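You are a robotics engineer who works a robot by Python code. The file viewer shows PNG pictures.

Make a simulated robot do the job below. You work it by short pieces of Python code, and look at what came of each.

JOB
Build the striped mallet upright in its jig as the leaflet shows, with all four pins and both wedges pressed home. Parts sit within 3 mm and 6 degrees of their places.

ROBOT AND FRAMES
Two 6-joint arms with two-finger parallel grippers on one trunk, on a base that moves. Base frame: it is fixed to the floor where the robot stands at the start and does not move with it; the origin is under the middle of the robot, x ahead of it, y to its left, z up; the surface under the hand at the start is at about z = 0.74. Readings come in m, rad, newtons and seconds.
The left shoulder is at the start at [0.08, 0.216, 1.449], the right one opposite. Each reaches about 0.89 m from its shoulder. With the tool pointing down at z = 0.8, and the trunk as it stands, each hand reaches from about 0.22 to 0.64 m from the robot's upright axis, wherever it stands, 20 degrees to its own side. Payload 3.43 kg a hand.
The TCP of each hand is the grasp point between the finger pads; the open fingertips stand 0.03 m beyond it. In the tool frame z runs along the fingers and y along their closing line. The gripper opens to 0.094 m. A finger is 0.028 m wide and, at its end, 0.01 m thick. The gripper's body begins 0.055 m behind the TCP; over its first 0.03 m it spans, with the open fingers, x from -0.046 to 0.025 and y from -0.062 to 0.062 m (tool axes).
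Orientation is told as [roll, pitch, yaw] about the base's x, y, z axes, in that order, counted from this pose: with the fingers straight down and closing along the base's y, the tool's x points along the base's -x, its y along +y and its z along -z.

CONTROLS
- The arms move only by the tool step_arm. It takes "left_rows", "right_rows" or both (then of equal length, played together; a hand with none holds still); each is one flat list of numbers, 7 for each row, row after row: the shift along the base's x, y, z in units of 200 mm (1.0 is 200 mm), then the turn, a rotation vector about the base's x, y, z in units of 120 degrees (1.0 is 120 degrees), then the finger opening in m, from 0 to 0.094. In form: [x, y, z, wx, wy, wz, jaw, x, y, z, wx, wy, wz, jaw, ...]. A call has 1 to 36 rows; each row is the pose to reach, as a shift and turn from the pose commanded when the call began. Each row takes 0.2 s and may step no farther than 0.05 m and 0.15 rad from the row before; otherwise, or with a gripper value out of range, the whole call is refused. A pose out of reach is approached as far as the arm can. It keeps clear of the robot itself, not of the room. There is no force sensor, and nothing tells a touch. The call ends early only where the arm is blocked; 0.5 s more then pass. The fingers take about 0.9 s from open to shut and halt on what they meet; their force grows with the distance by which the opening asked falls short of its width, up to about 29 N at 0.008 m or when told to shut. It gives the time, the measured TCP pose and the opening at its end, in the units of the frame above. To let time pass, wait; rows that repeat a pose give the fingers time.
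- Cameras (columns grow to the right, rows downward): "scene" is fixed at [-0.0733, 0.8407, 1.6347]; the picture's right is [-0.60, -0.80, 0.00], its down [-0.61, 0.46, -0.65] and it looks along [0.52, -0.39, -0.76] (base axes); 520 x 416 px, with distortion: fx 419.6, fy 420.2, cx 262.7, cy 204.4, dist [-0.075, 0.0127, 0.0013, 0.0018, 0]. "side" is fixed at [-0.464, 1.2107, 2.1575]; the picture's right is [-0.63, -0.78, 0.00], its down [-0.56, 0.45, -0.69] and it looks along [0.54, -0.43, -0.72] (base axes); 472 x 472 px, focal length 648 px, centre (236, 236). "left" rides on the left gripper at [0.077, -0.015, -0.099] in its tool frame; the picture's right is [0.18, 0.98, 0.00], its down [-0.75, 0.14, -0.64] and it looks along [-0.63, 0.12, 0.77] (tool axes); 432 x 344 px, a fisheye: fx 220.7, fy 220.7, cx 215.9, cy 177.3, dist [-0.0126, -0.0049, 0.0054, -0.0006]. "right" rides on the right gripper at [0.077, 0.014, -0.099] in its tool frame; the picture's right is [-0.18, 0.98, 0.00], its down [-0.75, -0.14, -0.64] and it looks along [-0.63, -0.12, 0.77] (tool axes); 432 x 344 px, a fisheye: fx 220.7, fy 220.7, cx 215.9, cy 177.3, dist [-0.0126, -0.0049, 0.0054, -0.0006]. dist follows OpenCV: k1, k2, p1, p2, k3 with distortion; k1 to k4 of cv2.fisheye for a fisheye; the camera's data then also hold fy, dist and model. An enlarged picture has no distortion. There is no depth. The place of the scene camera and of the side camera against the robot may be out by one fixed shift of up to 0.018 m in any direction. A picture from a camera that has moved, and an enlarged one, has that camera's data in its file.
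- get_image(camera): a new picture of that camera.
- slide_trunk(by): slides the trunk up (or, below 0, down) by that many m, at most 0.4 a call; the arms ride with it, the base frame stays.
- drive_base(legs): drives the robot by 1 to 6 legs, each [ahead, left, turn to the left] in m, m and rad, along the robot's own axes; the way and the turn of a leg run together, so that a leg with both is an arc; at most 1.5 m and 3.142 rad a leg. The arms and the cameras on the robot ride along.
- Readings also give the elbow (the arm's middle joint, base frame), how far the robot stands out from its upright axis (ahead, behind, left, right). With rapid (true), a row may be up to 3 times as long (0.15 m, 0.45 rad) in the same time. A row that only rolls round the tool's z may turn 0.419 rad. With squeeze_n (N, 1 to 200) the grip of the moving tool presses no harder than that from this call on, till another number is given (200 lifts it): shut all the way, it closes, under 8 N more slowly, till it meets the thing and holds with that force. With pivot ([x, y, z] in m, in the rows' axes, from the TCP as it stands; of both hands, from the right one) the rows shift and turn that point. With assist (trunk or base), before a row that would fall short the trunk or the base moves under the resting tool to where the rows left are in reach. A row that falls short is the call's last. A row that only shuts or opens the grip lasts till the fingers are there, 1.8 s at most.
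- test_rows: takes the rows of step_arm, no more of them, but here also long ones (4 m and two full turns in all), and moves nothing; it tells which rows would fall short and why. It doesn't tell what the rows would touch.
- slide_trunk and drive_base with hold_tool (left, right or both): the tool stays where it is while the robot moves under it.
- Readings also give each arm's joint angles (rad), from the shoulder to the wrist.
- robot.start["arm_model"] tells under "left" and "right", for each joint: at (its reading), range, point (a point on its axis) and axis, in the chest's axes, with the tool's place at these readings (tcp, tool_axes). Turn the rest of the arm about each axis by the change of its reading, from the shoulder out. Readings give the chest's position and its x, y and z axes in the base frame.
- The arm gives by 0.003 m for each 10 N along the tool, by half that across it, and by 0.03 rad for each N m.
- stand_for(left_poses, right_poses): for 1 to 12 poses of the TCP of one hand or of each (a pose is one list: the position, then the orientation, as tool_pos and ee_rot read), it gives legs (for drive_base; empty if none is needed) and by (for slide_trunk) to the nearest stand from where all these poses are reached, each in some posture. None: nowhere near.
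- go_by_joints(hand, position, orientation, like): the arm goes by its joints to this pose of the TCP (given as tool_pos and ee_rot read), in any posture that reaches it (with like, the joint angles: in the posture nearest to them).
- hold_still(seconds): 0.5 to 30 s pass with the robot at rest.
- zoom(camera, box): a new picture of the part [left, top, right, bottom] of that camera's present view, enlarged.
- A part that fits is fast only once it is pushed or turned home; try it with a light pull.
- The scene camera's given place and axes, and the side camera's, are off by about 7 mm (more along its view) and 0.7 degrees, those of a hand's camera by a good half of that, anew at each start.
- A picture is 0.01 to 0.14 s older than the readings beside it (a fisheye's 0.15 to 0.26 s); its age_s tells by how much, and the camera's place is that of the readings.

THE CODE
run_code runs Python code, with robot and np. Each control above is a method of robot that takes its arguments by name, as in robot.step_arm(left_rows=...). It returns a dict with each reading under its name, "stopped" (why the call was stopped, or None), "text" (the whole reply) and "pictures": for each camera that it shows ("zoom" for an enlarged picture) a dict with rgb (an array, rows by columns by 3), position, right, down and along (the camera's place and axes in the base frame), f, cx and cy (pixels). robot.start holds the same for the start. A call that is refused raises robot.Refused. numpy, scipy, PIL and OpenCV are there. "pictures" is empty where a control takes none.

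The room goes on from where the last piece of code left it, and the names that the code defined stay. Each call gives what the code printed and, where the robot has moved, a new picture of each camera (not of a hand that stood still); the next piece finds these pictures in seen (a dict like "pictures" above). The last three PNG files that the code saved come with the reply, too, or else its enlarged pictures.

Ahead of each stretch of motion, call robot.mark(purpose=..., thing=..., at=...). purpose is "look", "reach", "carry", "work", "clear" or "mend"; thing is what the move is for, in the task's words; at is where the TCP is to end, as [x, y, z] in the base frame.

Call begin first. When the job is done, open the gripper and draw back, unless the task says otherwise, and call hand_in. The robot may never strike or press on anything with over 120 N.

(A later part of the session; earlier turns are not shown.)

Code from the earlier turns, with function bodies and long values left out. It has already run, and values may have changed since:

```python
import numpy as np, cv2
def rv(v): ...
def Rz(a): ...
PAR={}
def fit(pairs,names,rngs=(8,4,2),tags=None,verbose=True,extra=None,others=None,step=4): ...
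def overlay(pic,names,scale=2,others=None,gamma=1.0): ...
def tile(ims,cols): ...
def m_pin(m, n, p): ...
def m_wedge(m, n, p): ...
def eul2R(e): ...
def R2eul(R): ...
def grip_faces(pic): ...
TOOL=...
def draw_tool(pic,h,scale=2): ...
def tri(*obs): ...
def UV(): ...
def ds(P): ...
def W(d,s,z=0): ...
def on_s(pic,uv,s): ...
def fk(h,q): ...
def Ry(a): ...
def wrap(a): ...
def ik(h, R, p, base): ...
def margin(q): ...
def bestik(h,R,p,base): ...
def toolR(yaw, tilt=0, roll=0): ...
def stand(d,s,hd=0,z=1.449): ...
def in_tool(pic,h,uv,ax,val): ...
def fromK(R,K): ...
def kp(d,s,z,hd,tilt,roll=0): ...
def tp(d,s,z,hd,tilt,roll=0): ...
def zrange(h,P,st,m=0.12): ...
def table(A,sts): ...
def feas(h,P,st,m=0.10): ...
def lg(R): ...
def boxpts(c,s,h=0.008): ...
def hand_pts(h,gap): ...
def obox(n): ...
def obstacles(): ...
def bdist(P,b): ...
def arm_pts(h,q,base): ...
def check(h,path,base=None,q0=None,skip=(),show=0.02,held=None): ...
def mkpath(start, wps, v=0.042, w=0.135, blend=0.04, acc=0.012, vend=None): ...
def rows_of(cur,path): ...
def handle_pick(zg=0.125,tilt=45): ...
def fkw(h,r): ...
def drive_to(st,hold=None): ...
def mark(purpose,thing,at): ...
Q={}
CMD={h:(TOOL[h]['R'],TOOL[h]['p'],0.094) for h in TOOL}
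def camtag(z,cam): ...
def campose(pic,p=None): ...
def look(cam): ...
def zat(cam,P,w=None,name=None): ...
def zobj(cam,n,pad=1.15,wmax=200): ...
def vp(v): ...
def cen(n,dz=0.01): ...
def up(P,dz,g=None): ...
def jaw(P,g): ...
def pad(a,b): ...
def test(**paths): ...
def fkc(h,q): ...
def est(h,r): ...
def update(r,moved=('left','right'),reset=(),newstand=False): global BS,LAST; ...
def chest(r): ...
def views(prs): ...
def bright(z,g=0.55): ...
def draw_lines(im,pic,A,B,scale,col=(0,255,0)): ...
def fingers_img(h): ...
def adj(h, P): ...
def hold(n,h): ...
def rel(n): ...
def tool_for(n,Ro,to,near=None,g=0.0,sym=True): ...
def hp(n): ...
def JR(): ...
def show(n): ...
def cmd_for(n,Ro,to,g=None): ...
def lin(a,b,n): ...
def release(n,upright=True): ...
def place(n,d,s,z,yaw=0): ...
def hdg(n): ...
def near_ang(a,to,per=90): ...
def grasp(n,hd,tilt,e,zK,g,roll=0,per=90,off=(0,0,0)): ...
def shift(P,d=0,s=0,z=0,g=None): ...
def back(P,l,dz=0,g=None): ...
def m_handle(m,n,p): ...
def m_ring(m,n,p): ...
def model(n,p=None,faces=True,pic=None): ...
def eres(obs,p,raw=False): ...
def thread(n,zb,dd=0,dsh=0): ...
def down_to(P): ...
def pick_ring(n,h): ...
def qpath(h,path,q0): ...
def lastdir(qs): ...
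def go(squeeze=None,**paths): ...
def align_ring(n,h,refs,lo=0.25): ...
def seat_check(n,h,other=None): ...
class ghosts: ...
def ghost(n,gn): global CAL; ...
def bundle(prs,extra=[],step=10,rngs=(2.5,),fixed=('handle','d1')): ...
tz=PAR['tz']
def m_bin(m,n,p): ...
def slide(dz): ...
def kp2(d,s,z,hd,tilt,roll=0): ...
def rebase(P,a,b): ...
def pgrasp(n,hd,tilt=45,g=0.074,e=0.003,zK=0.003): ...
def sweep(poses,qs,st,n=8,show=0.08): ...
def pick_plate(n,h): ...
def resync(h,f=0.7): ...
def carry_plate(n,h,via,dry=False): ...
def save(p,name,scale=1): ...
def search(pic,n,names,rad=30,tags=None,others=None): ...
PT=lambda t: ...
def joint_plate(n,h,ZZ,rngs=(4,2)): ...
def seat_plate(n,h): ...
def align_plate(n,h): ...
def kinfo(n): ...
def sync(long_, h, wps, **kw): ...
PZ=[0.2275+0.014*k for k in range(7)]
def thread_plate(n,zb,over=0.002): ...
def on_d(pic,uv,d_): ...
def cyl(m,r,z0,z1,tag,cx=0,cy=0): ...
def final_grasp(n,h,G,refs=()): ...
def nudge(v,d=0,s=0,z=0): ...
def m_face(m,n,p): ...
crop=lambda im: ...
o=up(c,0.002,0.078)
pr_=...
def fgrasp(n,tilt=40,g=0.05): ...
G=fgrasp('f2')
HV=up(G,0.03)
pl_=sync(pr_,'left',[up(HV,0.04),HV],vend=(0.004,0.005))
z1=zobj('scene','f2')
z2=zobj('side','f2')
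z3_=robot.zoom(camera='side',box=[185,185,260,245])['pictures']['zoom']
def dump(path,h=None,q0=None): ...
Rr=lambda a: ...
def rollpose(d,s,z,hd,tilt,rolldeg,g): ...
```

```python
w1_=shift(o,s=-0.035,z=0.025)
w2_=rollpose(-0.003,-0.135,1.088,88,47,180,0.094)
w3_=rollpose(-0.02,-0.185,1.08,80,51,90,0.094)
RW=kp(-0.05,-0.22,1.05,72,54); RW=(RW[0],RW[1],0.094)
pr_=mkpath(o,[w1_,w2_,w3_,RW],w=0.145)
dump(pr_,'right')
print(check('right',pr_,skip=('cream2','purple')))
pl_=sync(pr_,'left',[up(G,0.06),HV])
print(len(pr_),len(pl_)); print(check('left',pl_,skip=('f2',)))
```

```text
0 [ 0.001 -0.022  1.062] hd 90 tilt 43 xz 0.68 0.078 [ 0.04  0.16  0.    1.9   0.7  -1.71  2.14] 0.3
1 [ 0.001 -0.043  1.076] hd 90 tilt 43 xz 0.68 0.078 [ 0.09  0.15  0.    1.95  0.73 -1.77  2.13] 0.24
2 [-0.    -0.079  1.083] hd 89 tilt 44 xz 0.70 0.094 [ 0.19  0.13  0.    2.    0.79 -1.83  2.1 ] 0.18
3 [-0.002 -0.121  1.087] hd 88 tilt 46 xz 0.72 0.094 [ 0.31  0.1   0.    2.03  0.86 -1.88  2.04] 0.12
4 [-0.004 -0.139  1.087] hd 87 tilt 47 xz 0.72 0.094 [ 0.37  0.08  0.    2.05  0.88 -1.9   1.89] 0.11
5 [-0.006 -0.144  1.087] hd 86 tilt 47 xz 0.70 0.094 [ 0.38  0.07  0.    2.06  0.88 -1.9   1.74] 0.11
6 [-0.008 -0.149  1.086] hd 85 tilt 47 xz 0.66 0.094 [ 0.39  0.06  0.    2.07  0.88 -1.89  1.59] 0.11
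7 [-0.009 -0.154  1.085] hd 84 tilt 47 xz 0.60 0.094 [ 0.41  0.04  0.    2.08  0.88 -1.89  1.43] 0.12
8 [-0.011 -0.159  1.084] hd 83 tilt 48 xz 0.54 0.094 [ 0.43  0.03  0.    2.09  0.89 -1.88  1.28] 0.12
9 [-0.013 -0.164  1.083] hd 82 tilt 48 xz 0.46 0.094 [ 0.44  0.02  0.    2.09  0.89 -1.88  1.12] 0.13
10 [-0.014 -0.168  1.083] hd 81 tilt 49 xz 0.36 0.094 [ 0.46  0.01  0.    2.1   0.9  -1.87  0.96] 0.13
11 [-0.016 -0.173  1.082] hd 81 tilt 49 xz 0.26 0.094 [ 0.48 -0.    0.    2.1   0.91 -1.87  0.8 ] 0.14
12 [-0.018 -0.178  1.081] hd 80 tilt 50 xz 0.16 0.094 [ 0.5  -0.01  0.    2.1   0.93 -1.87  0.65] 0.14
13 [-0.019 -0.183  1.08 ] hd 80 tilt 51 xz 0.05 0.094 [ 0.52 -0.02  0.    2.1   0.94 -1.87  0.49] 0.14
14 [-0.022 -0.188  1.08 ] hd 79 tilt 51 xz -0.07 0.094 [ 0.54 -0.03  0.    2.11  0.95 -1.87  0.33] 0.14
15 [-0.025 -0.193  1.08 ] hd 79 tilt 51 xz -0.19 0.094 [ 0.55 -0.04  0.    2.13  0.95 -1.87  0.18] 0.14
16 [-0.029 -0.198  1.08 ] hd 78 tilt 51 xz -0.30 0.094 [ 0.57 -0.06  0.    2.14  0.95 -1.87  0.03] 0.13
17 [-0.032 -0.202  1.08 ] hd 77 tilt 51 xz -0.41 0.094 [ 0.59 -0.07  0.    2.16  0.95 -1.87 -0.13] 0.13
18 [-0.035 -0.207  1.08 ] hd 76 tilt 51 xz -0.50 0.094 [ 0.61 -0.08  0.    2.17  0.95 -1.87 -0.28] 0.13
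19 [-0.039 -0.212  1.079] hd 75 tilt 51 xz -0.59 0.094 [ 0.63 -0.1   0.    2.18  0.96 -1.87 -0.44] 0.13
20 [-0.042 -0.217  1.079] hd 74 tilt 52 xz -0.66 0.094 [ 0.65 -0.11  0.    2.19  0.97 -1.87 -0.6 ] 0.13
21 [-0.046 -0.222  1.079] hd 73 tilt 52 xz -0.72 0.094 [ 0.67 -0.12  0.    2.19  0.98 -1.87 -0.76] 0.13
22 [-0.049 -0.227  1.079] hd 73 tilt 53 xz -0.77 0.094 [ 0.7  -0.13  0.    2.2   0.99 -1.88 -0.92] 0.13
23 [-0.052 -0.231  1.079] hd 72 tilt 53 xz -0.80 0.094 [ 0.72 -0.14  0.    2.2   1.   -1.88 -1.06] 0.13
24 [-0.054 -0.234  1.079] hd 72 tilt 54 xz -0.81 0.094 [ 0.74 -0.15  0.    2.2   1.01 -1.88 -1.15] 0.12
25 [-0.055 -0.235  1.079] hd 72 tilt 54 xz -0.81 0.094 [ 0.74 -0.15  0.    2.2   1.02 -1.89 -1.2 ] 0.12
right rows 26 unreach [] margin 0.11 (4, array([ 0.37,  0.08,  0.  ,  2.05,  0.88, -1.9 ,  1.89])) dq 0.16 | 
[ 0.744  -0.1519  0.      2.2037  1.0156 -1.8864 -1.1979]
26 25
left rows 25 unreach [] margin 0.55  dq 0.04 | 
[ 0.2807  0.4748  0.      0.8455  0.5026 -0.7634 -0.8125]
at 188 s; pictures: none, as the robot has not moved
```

```python
mark('clear','second cream plate',o[1])
r=go(right=[o])
mark('reach','first face',HV[1])
pl_=pl_+[pl_[-1]]*(len(pr_)-len(pl_))
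r=go(left=pl_+[pl_[-1]],right=pr_+[pr_[-1]])
print(r['stopped'])
```

```text
right est-cmd [ 0.7 -0.3  1.1] [-2.2  0.3 -4.8] read-fk [-1.1  0.2 -0.5] gap 0.0782
t 188.5 stopped None base [-0.521 -0.121] hd 21.6 trunk 1.4490
  qerr [ 1.  2.  3. -2. -2.  6.] dir [-0.   0.5  1.   0.1 -1.   1. ]
left est-cmd [-0.2 -1.4  0.4] [-1.5 -1.5 -0.2] read-fk [ 1.2 -0.2 -0.7] gap 0.0498
right est-cmd [-0.4 -0.4  0.7] [ 3.1 -3.  -1.9] read-fk [ 0.6 -0.  -1.1] gap 0.0939
t 194.1 stopped None base [-0.521 -0.121] hd 21.6 trunk 1.4490
  qerr [ 0. -6. 12.  0. -7.  3.] dir [ 1.  1. -1.  1.  1. -1.]
  qerr [ 3. -3.  4.  3.  1. -1.] dir [ 1. -1.  1.  1. -1. -1.]
None
at 194 s; pictures: scene, right, left, side
```

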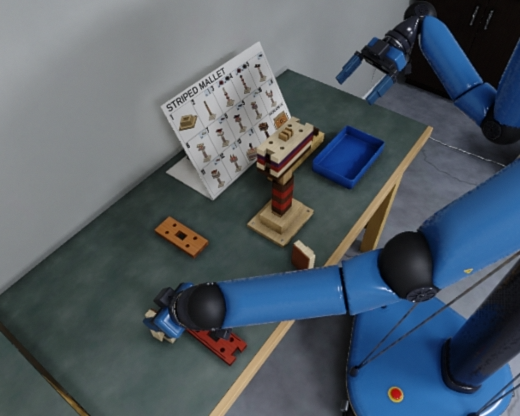

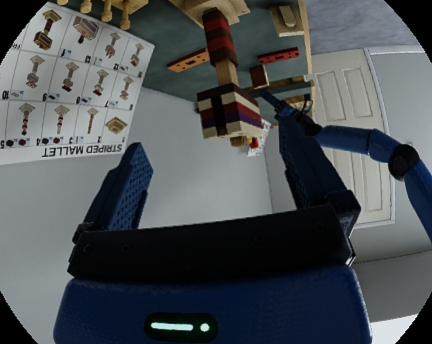

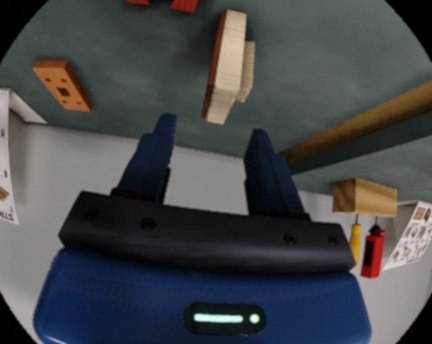

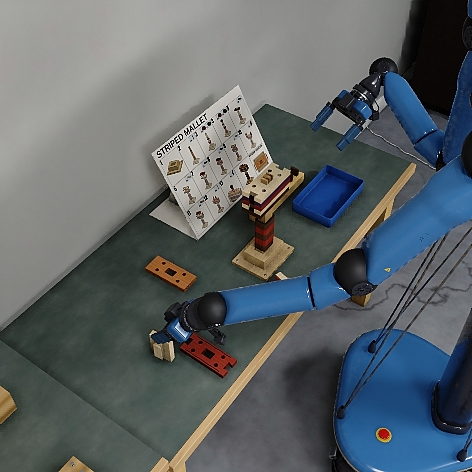

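```python
PL=['dark','cream1','red','purple','cream2']
zs=zat('scene',W(0,0,tz+0.27),55); zd=zat('side',W(0,0,tz+0.27),60); zr=zat('right',W(0,-0.05,tz+0.27),85)
zl=zobj('left','f2')
save(tile([overlay(zs,PL,scale=2),overlay(zd,PL,scale=2),overlay(zr,PL,scale=2,gamma=0.7),overlay(zl,['f2'],scale=2)],2),'z0.png')
print(tz,PAR['tz'])
```

```text
0.741225285045362 0.741225285045362
at 194 s; pictures: z0.png
```

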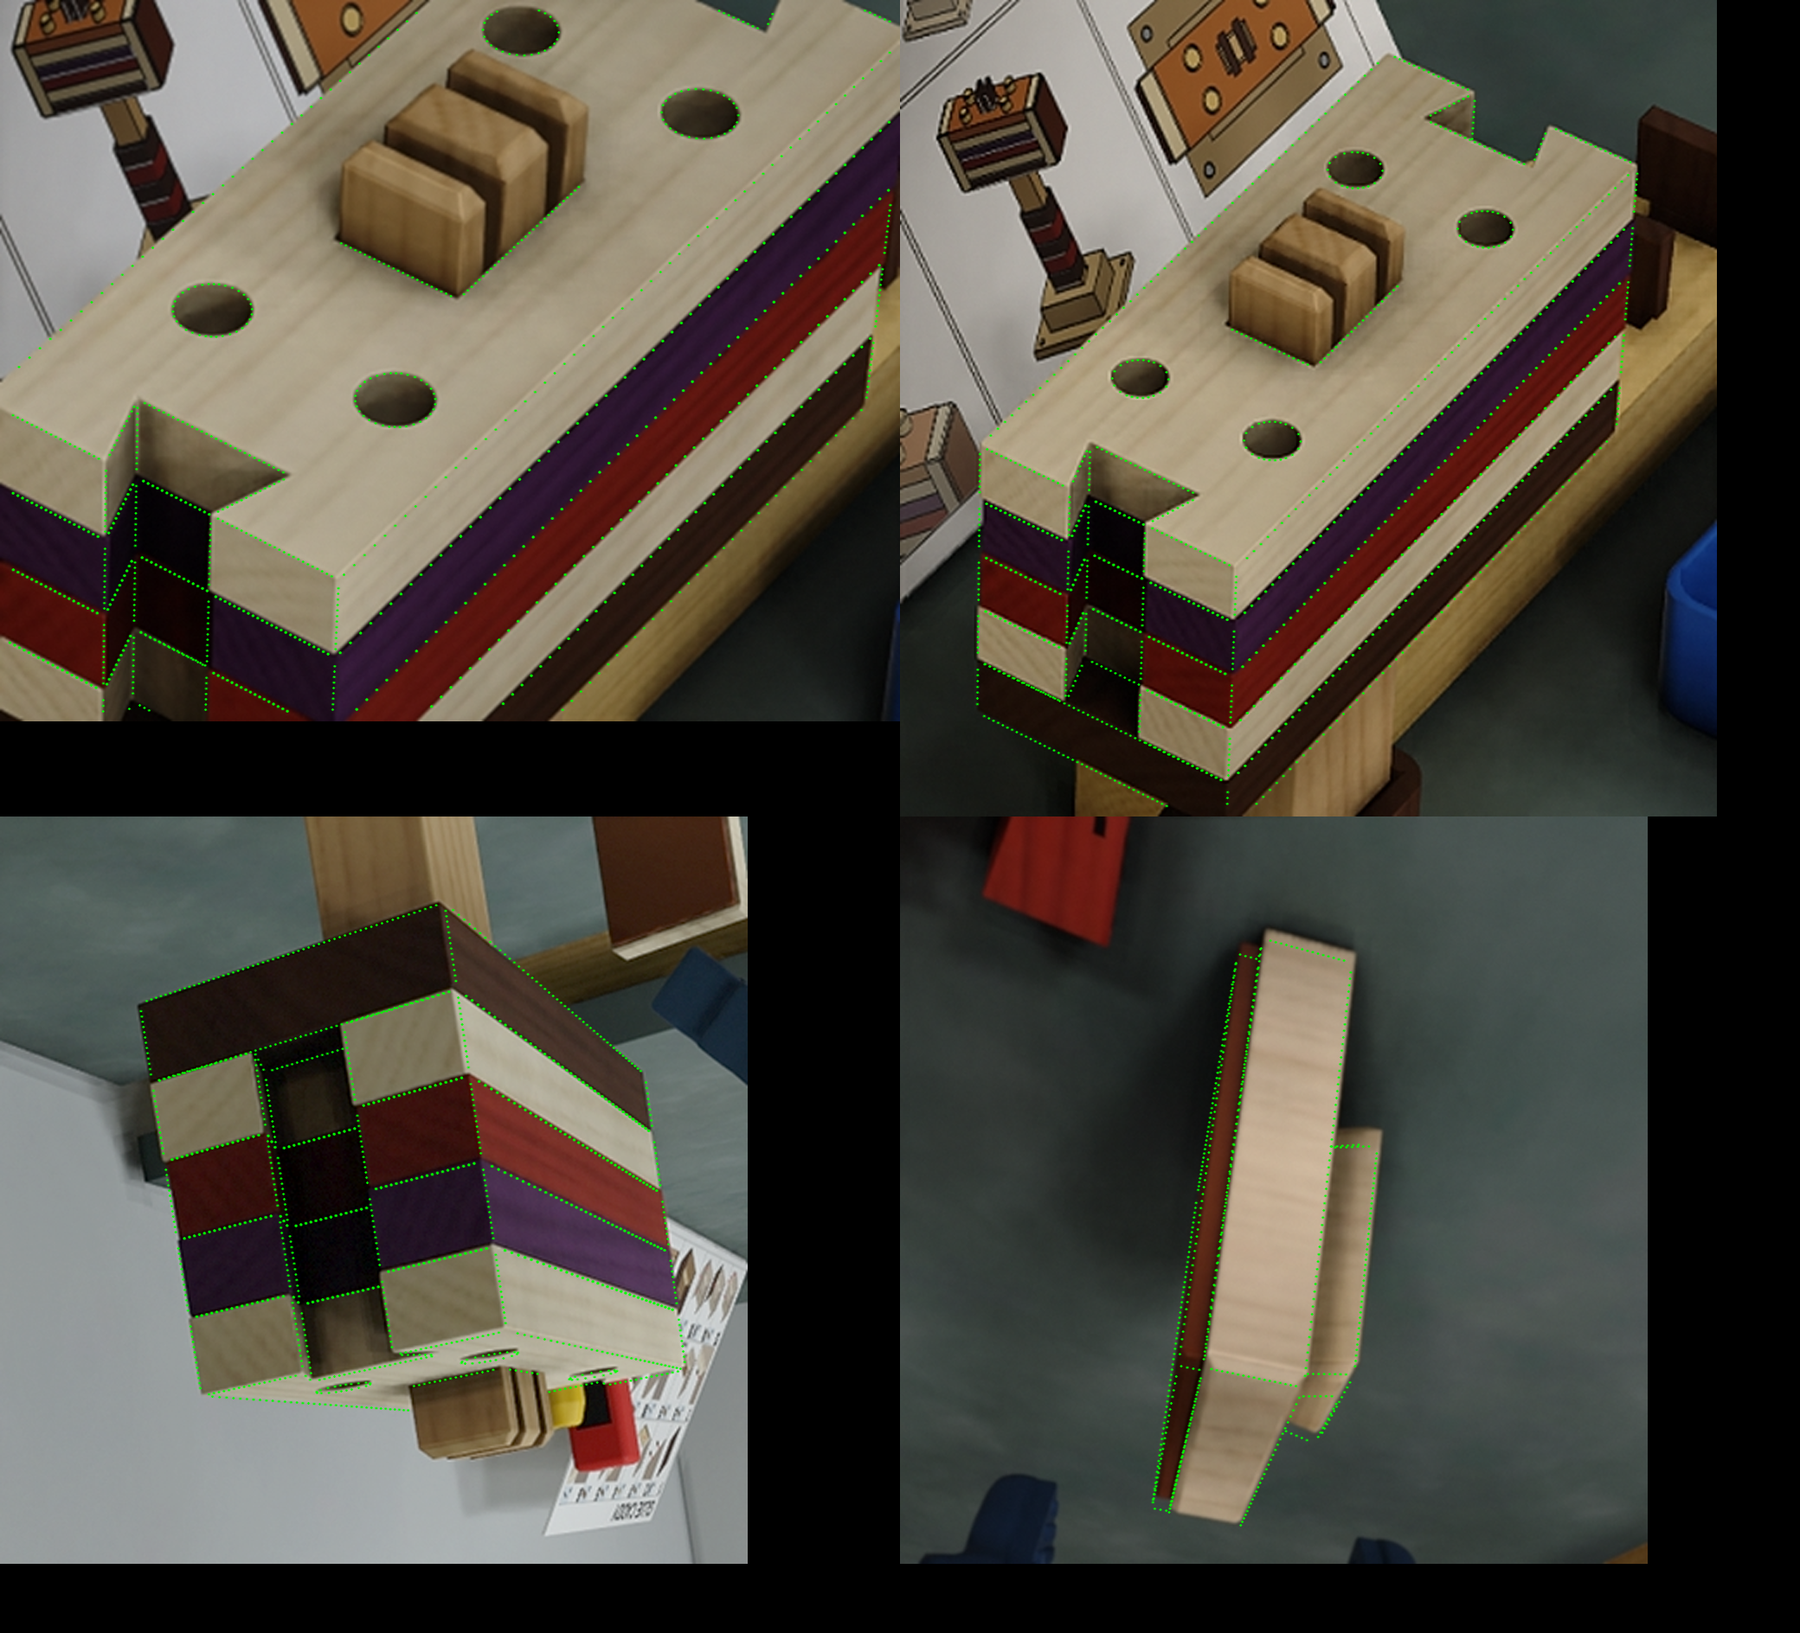

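```python
G=fgrasp('f2')
G2,pg,rf=final_grasp('f2','left',G)
print(np.round(ds(G[1]),4),np.round(ds(G2[1]),4),len(pg))
save(overlay(rf[0][0],['f2'],scale=2),'z0.png')
```

```text
left71.t0=0.83(0.12) left71.t1=0.30(0.07) left71.t2=1.77(0.09) left71.r0=-2.72(0.49) left71.r1=-0.14(0.80) left71.r2=-1.75(0.47)
left/f2 508/525 med 0.30
err [ 0.7 -1.1  2.2]
left rows 3 unreach [] margin 0.29  dq 0.12 | f2:tip 4@1
[-0.0018  0.4271  0.8422] [-0.0021  0.4283  0.84  ] 3
at 194 s; pictures: z0.png
```

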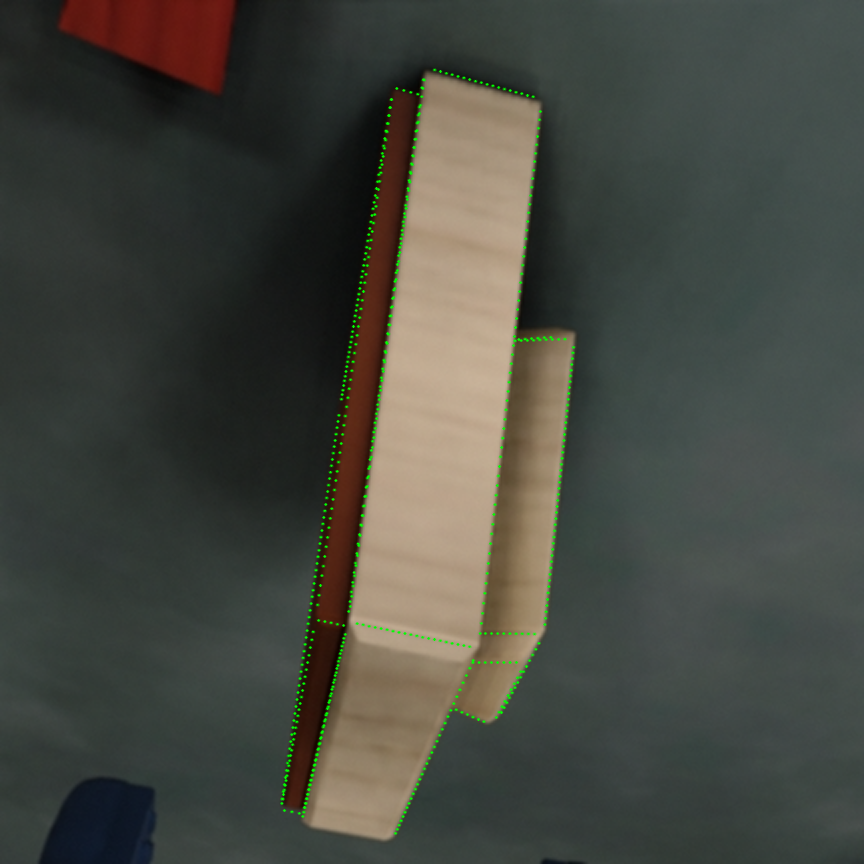

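```python
mark('reach','first face',G2[1])
r=go(left=pg+[jaw(G2,0.0)])
```

```text
left est-cmd [ 0.9 -1.3  0.7] [-2.9 -2.3 -1.2] read-fk [-0.1  1.9  0.1] gap 0.0190
t 196.2 stopped None base [-0.521 -0.121] hd 21.6 trunk 1.4490
  qerr [-2. -6. 13. -2. -8.  7.] dir [ 0.6  1.  -1.   1.   1.  -1. ]
at 196 s; pictures: scene, left, side
```

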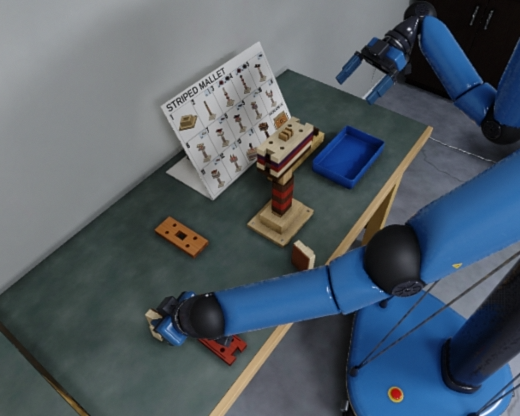

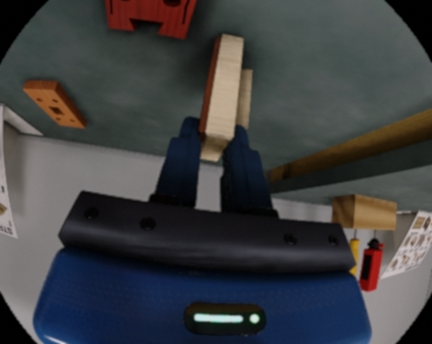

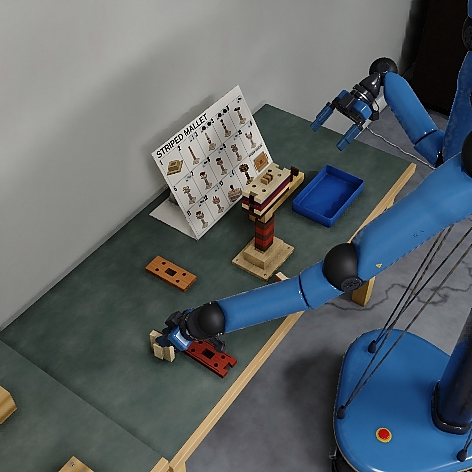

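```python
n='f2';h='left'
zl=zobj('left',n,1.1); zs=zobj('scene',n,1.6); zd=zobj('side',n,1.6)
fit([(zl,n)],vp(TOOL[h]['view']),rngs=(10,6,3,2))
hold(n,h)
fit([(zl,n),(zs,n),(zd,n)],hp(n),rngs=(4,2)); show(n); kinfo(n)
print(np.round(rel(n)[0],3),np.round(rel(n)[1]*1000,1))
save(tile([overlay(zl,[n],2,gamma=0.7),overlay(zs,[n],2,gamma=0.7),overlay(zd,[n],2,gamma=0.7)],3),'z0.png')
```

```text
left72.t0=0.19(0.11) left72.t1=0.14(0.06) left72.t2=0.39(0.06) left72.r0=-4.24(0.52) left72.r1=-1.65(0.77) left72.r2=-1.36(0.58)
left/f2 391/397 med 0.21
f2.ht0=0.04(0.02) f2.ht1=-0.32(0.05) f2.ht2=0.87(0.05) f2.hr0=-13.96(1.07) f2.hr1=-2.58(0.38) f2.hr2=-1.00(0.61)
left/f2 393/401 med 0.24; scene/f2 37/37 med 0.56; side/f2 167/167 med 0.35
f2 d,s,z(mm over table) [ 19.81 439.61   0.87] rot about u,-v,z (deg) [-0.79 -0.19  6.38]
K in plate frame [-10.2  -8.7  85. ]
[[-0.006  0.774 -0.633]
 [ 1.    -0.001 -0.011]
 [-0.009 -0.633 -0.774]] [46.4 11.1 90.2]
at 196 s; pictures: z0.png
```

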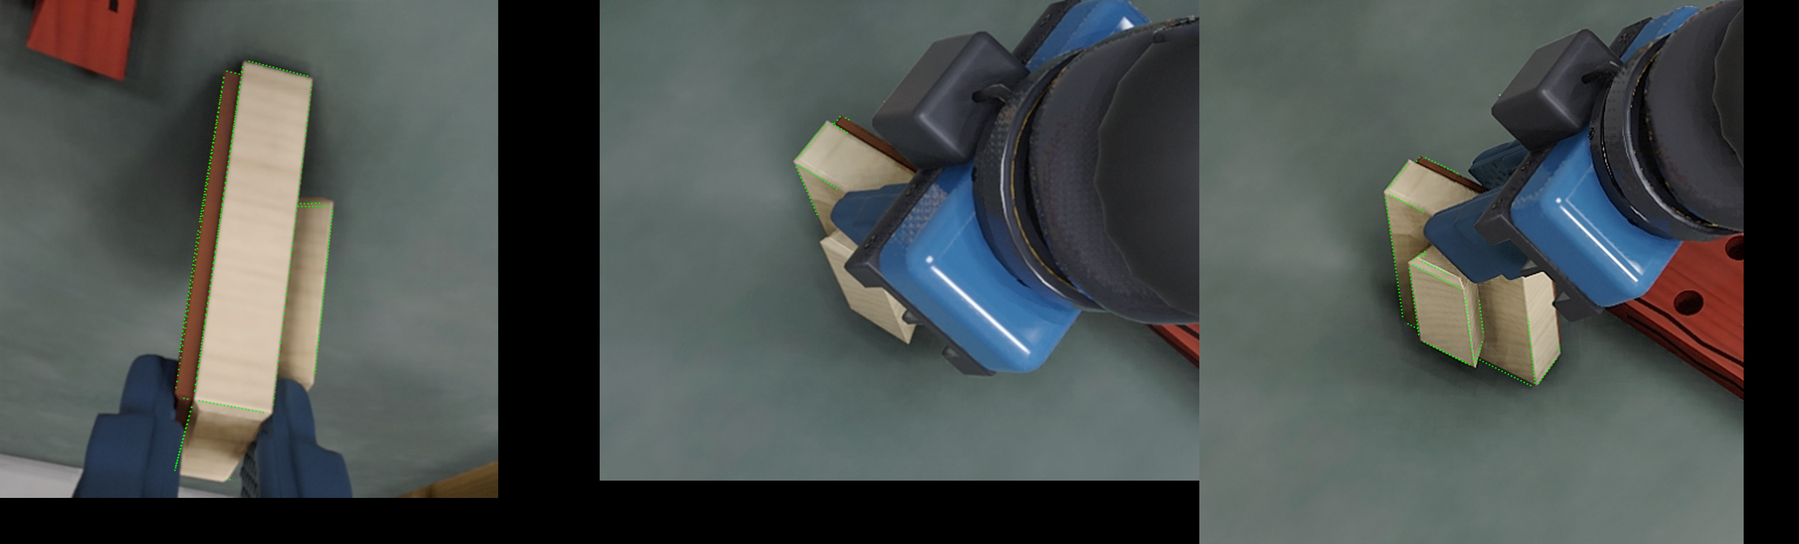

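```python
def fpose(n,d,s,z,flip=False):
    return tool_for(n,JR()@(Rz(np.pi) if flip else np.eye(3)),W(d,s,tz+z),near=toolR(0,40))
c=CMD['left']
ZH=PZ[5]-0.0145+0.006
HOV=fpose('f2',0,-0.0745,ZH)
via=[up(c,0.04),fpose('f2',0.0,0.30,0.22),fpose('f2',0.0,0.12,0.335),fpose('f2',0,-0.03,0.338),fpose('f2',0,-0.084,0.325),fpose('f2',0,-0.078,ZH+0.010)]
p=mkpath(c,via+[HOV],blend=0.04,vend=(0.004,0.005)); dump(p,'left'); check('left',p,show=0.03)
```

```text
0 [-0.002  0.428  0.852] hd 6 tilt 40 xz -0.64 0.0 [ 0.28  0.52  0.    0.7   0.56 -0.68 -0.9 ] 0.4
1 [-0.002  0.426  0.876] hd 6 tilt 40 xz -0.64 0.0 [ 0.28  0.46  0.    0.88  0.49 -0.78 -0.8 ] 0.58
2 [-0.005  0.407  0.908] hd 5 tilt 40 xz -0.64 0.0 [ 0.26  0.38  0.    1.11  0.43 -0.92 -0.7 ] 0.81
3 [-0.009  0.382  0.941] hd 4 tilt 40 xz -0.64 0.0 [ 0.22  0.32  0.    1.31  0.38 -1.04 -0.62] 0.97
4 [-0.012  0.357  0.974] hd 3 tilt 40 xz -0.64 0.0 [ 0.19  0.28  0.    1.48  0.35 -1.15 -0.55] 0.86
5 [-0.015  0.331  1.006] hd 1 tilt 39 xz -0.64 0.0 [ 0.15  0.25  0.    1.62  0.33 -1.26 -0.49] 0.75
6 [-0.019  0.306  1.039] hd 0 tilt 39 xz -0.63 0.0 [ 0.11  0.23  0.    1.75  0.3  -1.36 -0.43] 0.64
7 [-0.021  0.277  1.069] hd -1 tilt 39 xz -0.63 0.0 [ 0.05  0.23  0.    1.86  0.27 -1.45 -0.37] 0.56
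8 [-0.021  0.242  1.091] hd -1 tilt 39 xz -0.63 0.0 [-0.03  0.22  0.    1.94  0.23 -1.51 -0.28] 0.5
9 [-0.021  0.207  1.114] hd -1 tilt 39 xz -0.63 0.0 [-0.12  0.22  0.    2.02  0.17 -1.57 -0.2 ] 0.43
10 [-0.021  0.172  1.136] hd -1 tilt 39 xz -0.63 0.0 [-0.2   0.24  0.    2.08  0.12 -1.64 -0.12] 0.37
11 [-0.021  0.137  1.158] hd -1 tilt 39 xz -0.63 0.0 [-0.3   0.27  0.    2.12  0.06 -1.71 -0.05] 0.3
12 [-0.021  0.099  1.175] hd -1 tilt 39 xz -0.63 0.0 [-0.4   0.3   0.    2.14 -0.   -1.76  0.02] 0.25
13 [-0.021  0.058  1.177] hd -1 tilt 39 xz -0.63 0.0 [-0.51  0.31  0.    2.13 -0.07 -1.76  0.09] 0.24
14 [-0.021  0.016  1.177] hd -1 tilt 39 xz -0.63 0.0 [-0.61  0.33  0.    2.11 -0.14 -1.76  0.16] 0.25
15 [-0.021 -0.025  1.178] hd -1 tilt 39 xz -0.63 0.0 [-0.72  0.36  0.    2.07 -0.21 -1.76  0.23] 0.25
16 [-0.021 -0.066  1.172] hd -1 tilt 39 xz -0.63 0.0 [-0.81  0.38  0.    2.   -0.26 -1.74  0.3 ] 0.27
17 [-0.021 -0.09   1.154] hd -1 tilt 39 xz -0.63 0.0 [-0.86  0.37  0.    1.95 -0.29 -1.68  0.36] 0.33
18 [-0.021 -0.086  1.135] hd -1 tilt 39 xz -0.63 0.0 [-0.85  0.34  0.    1.93 -0.29 -1.63  0.37] 0.38
19 [-0.021 -0.085  1.13 ] hd -1 tilt 39 xz -0.63 0.0 [-0.85  0.33  0.    1.92 -0.28 -1.62  0.37] 0.39
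left rows 20 unreach [] margin 0.24  dq 0.23 | cream2:held -6@19, purple:held 6@19, table:held 11@0, red:held 20@19, crack:held 24@0, handle2:held 25@14
at 196 s; pictures: none, as the robot has not moved
```

```python
mark('carry','first face',HOV[1])
r=go(left=p+[p[-1]])
show('f2')
```

```text
left est-cmd [-1.  -0.4 -1. ] [-0.3  0.6 -0.7] read-fk [-0.8 -1.3 -0.1] gap 0.0190
t 200.8 stopped None base [-0.521 -0.121] hd 21.6 trunk 1.4490
  qerr [-0. -3.  1.  0.  1.  0.] dir [ 1. -1. -1.  1.  1.  1.]
f2 d,s,z(mm over table) [ -1.16 -74.6  287.97] rot about u,-v,z (deg) [ 0.04  0.01 -0.04]
at 201 s; pictures: scene, left, side
```

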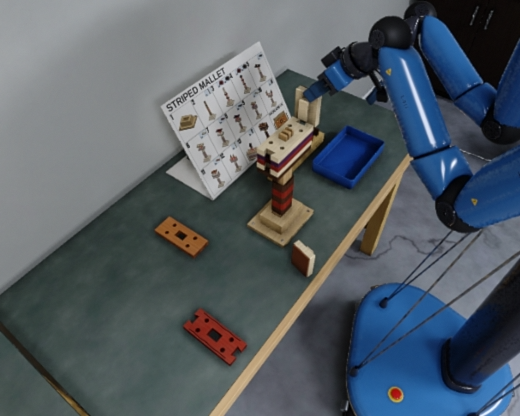

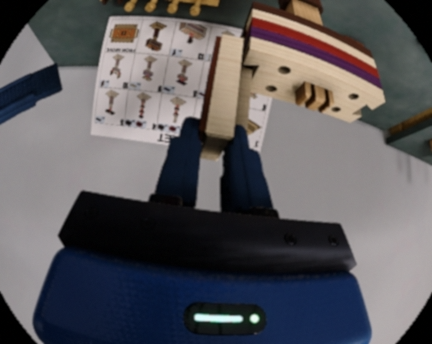

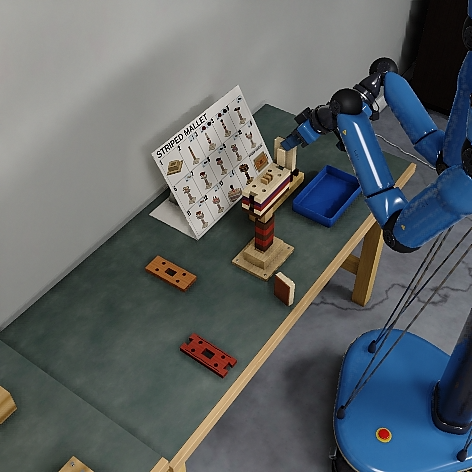

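```python
n='f2'
C_=W(0,-0.07,tz+0.315)
zs=zat('scene',C_,62); zd=zat('side',C_,56); zr=zat('right',W(0,-0.075,tz+0.305),130); zl=zat('left',W(0,-0.06,tz+0.305),150)
NM=PL+[n]
save(tile([overlay(z_,NM,2,gamma=0.8) for z_ in (zs,zd,zr,zl)],2),'z0.png')
```

```text
at 201 s; pictures: z0.png
```

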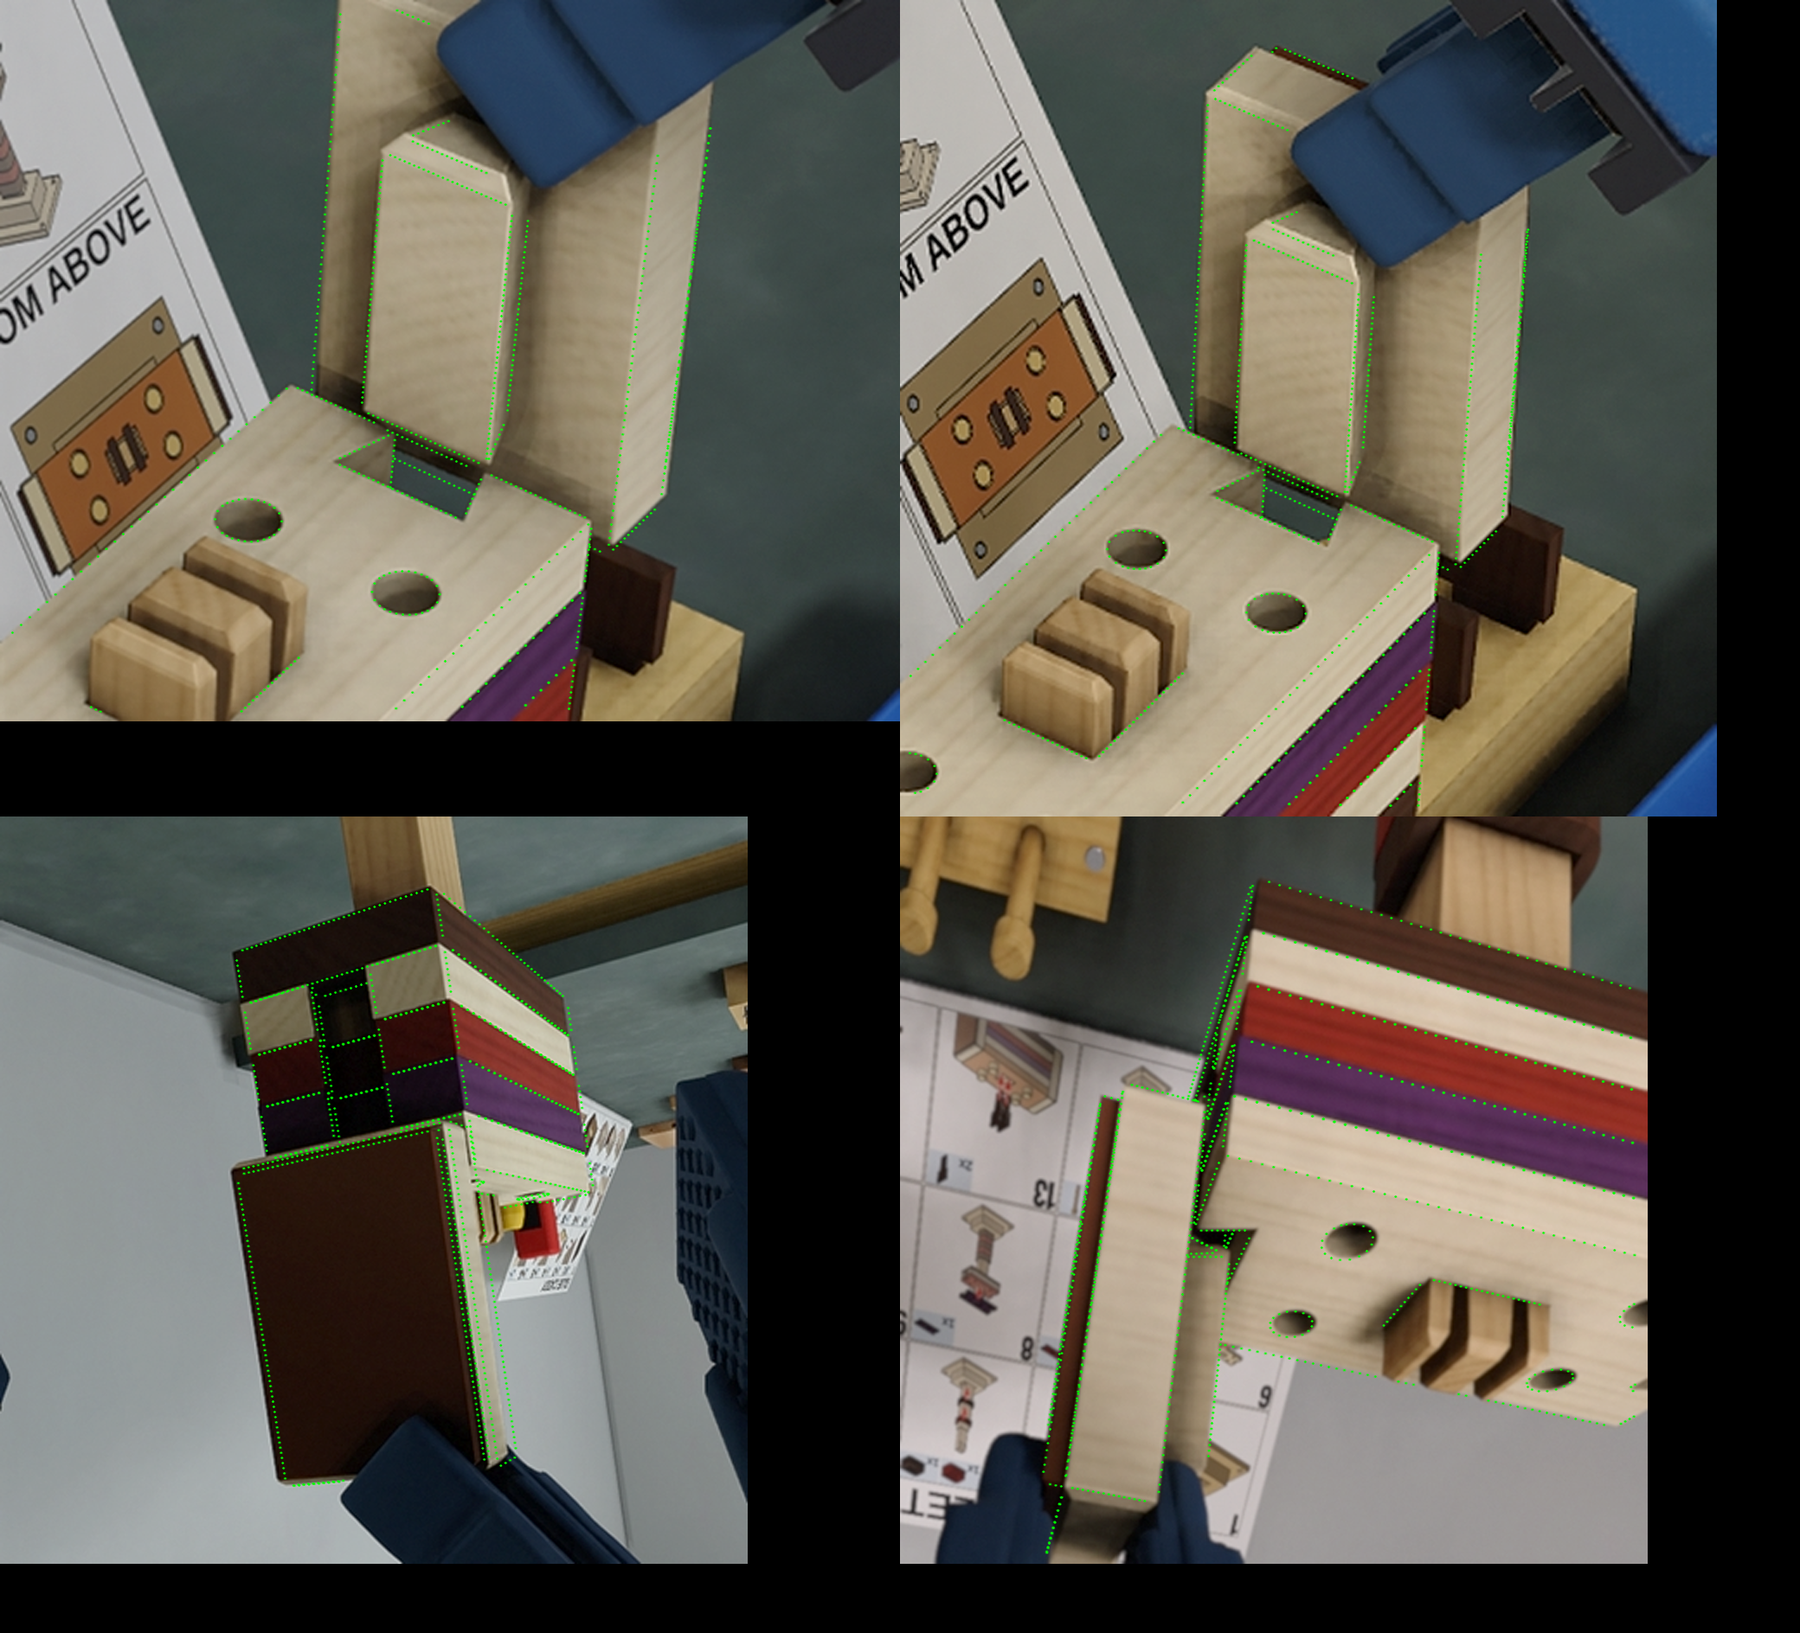

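```python
vl=TOOL['left']['view']; vr=TOOL['right']['view']; print(vl,vr)
fit([(zr,x) for x in PL],vp(vr),rngs=(4,2),others=NM)
fit([(zl,x) for x in PL],vp(vl),rngs=(8,4,2),others=NM)
show(n)
fit([(z_,n) for z_ in (zs,zd,zr,zl)]+[(zl,x) for x in PL]+[(zr,x) for x in PL],hp(n)+vp(vl)+vp(vr),rngs=(6,4,2,2),others=NM); show(n)
save(tile([overlay(z_,NM,2,gamma=0.8) for z_ in (zs,zd,zr,zl)],2),'z0.png')
```

```text
left73 right71
right71.t0=-0.94(0.14) right71.t1=-1.13(0.21) right71.t2=0.74(0.13) right71.r0=0.31(0.55) right71.r1=1.80(0.64) right71.r2=-0.21(0.58)
right/dark 114/114 med 0.19; right/cream1 119/119 med 0.23; right/red 112/113 med 0.49; right/purple 98/102 med 0.36; right/cream2 95/96 med 0.22
left73.t0=0.04(0.10) left73.t1=-0.73(0.07) left73.t2=0.76(0.08) left73.r0=-2.28(0.52) left73.r1=-0.62(0.53) left73.r2=-1.32(0.52)
left/dark 136/136 med 0.34; left/cream1 112/112 med 0.30; left/red 111/111 med 0.85; left/purple 129/131 med 0.40; left/cream2 287/297 med 0.33
f2 d,s,z(mm over table) [ -1.31 -75.57 288.71] rot about u,-v,z (deg) [ 0.04  0.14 -0.12]
f2.ht0=-0.09(0.03) f2.ht1=-0.47(0.07) f2.ht2=0.60(0.07) f2.hr0=-2.38(0.73) f2.hr1=-0.19(0.50) f2.hr2=0.46(0.72) left73.t0=0.02(0.09) left73.t1=-0.78(0.05) left73.t2=0.89(0.07) left73.r0=-2.63(0.42) left73.r1=-0.15(0.50) left73.r2=-1.68(0.45) right71.t0=-1.23(0.09) right71.t1=-1.02(0.13) right71.t2=0.69(0.10) right71.r0=0.51(0.50) right71.r1=0.33(0.47) right71.r2=-0.89(0.48)
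f2.ht0=-0.09(0.03) f2.ht1=-0.46(0.07) f2.ht2=0.67(0.07) f2.hr0=-2.25(0.73) f2.hr1=-0.14(0.50) f2.hr2=0.42(0.72) left73.t0=0.03(0.09) left73.t1=-0.81(0.05) left73.t2=0.88(0.07) left73.r0=-2.42(0.42) left73.r1=-0.12(0.50) left73.r2=-1.47(0.45) right71.t0=-1.21(0.09) right71.t1=-1.09(0.13) right71.t2=0.77(0.10) right71.r0=0.27(0.50) right71.r1=0.41(0.47) right71.r2=-0.80(0.48)
scene/f2 379/403 med 0.44; side/f2 347/364 med 0.54; right/f2 307/307 med 0.16; left/f2 340/342 med 0.34; left/dark 136/136 med 0.27; left/cream1 112/112 med 0.32; left/red 111/111 med 0.81; left/purple 128/131 med 0.57; left/cream2 290/299 med 0.38; right/dark 114/114 med 0.25; right/cream1 119/119 med 0.22; right/red 112/113 med 0.53; right/purple 100/102 med 0.47; right/cream2 98/98 med 0.20
f2 d,s,z(mm over table) [ -1.24 -75.79 288.62] rot about u,-v,z (deg) [ 0.74  0.28 -0.05]
at 201 s; pictures: z0.png
```

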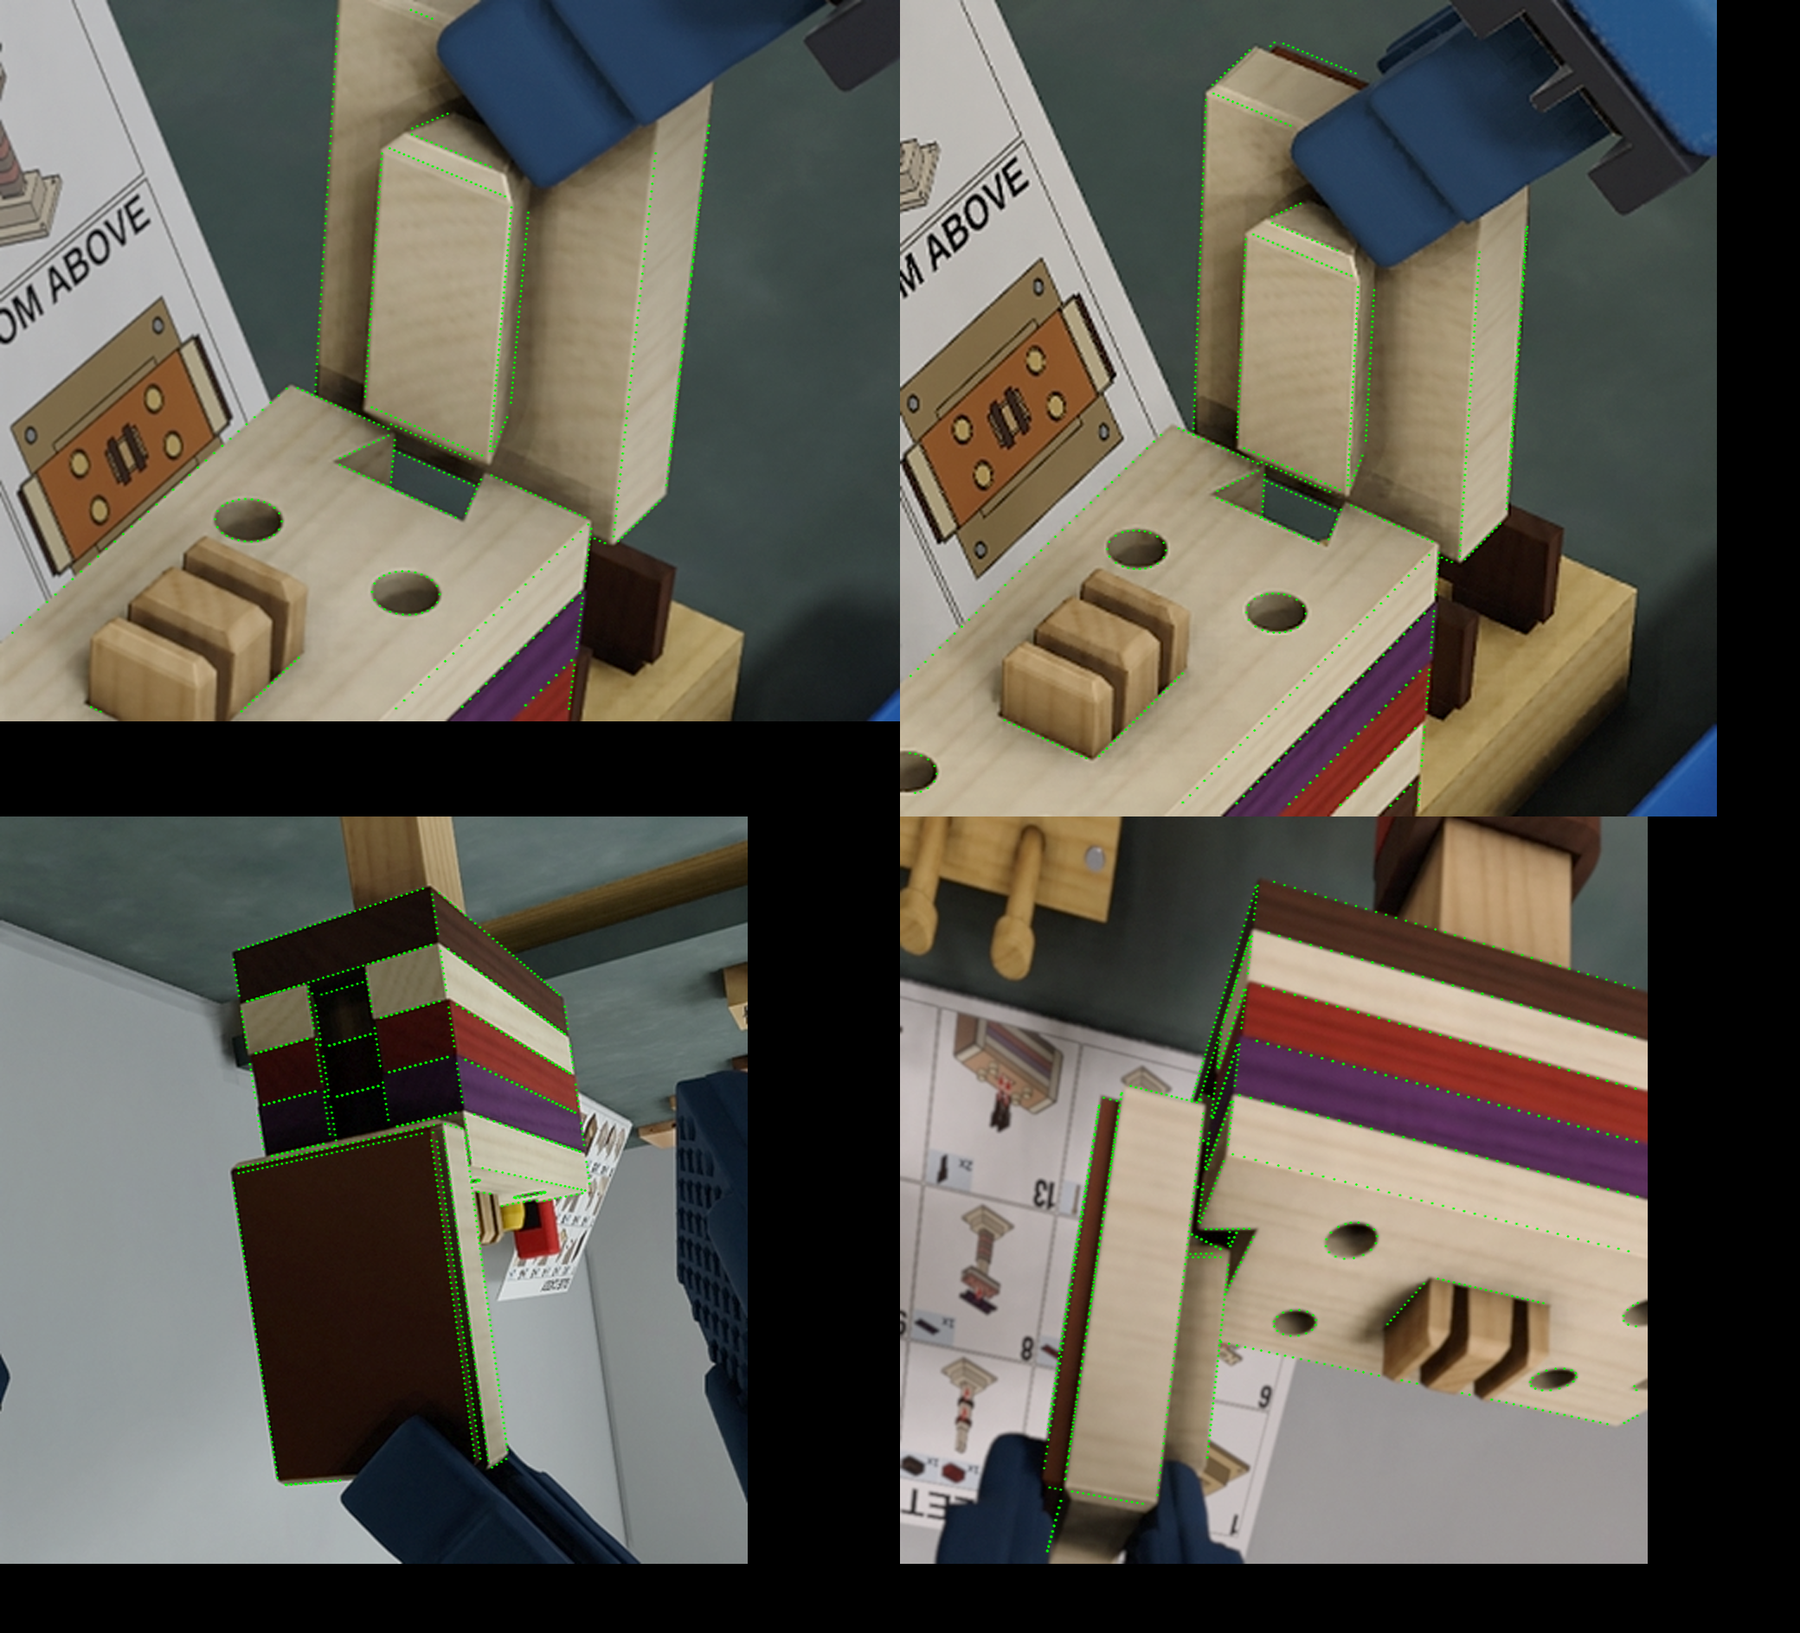

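```python
for x in PL: show(x)
T1=cmd_for(n,JR(),W(0,-0.0703,tz+PZ[5]-0.0145+0.002))
c=CMD['left']
p=lin(c,T1,3)+[T1]
mark('carry','first face',cmd_for(n,JR(),W(0,-0.0703,tz+PZ[0]))[1])
r=go(left=p); show(n)
def face_fit(n,sg,save_=True,zc=0.305,cams=('scene','side','right','left')):
    NM=PL+[x for x in ('f2','f1') if x==n or x in DONEF]
    Z={}
    if 'scene' in cams: Z['scene']=zat('scene',W(0,sg*0.07,tz+zc+0.01),62)
    if 'side' in cams: Z['side']=zat('side',W(0,sg*0.07,tz+zc+0.01),56)
    if 'right' in cams: Z['right']=zat('right',W(0,sg*0.075,tz+zc),130 if sg<0 else 80)
    Z['left']=zat('left',W(0,sg*0.06,tz+zc),150)
    vl=TOOL['left']['view']; vr=TOOL['right']['view']
    fit([(Z['left'],x) for x in PL],vp(vl),rngs=(8,4,2),others=NM,verbose=False); show(n)
    prs=[(z_,n) for z_ in Z.values()]+[(Z['left'],x) for x in PL]
    fit(prs,hp(n)+vp(vl),rngs=(6,4,2),others=NM,verbose=False); show(n)
    if save_: save(tile([overlay(z_,NM,2,gamma=0.8) for z_ in Z.values()],2),'z0.png')
    return Z
DONEF=[]
Z=face_fit(n,-1)
```

```text
dark d,s,z(mm over table) [  0.    0.  227.5] rot about u,-v,z (deg) [0. 0. 0.]
cream1 d,s,z(mm over table) [  0.    0.  241.5] rot about u,-v,z (deg) [0. 0. 0.]
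red d,s,z(mm over table) [  0.    0.  255.5] rot about u,-v,z (deg) [0. 0. 0.]
purple d,s,z(mm over table) [  0.    0.  269.5] rot about u,-v,z (deg) [0. 0. 0.]
cream2 d,s,z(mm over table) [  0.    0.  283.5] rot about u,-v,z (deg) [0. 0. 0.]
left est-cmd [-0.7 -0.1  0.5] [-0.2 -4.1 -3. ] read-fk [ 1.  -0.3 -0.7] gap 0.0190
t 201.9 stopped None base [-0.521 -0.121] hd 21.6 trunk 1.4490
  qerr [ 0. -4.  7.  2.  2. -2.] dir [ 1. -1.  1. -1.  1. -1.]
f2 d,s,z(mm over table) [  1.11 -69.23 285.73] rot about u,-v,z (deg) [-0.29 -0.06 -0.04]
f2 d,s,z(mm over table) [  0.93 -70.35 286.8 ] rot about u,-v,z (deg) [-0.11  0.21  0.05]
f2 d,s,z(mm over table) [  0.83 -69.93 285.79] rot about u,-v,z (deg) [ 0.02  0.28 -0.07]
at 202 s; pictures: scene, left, side, z0.png
```

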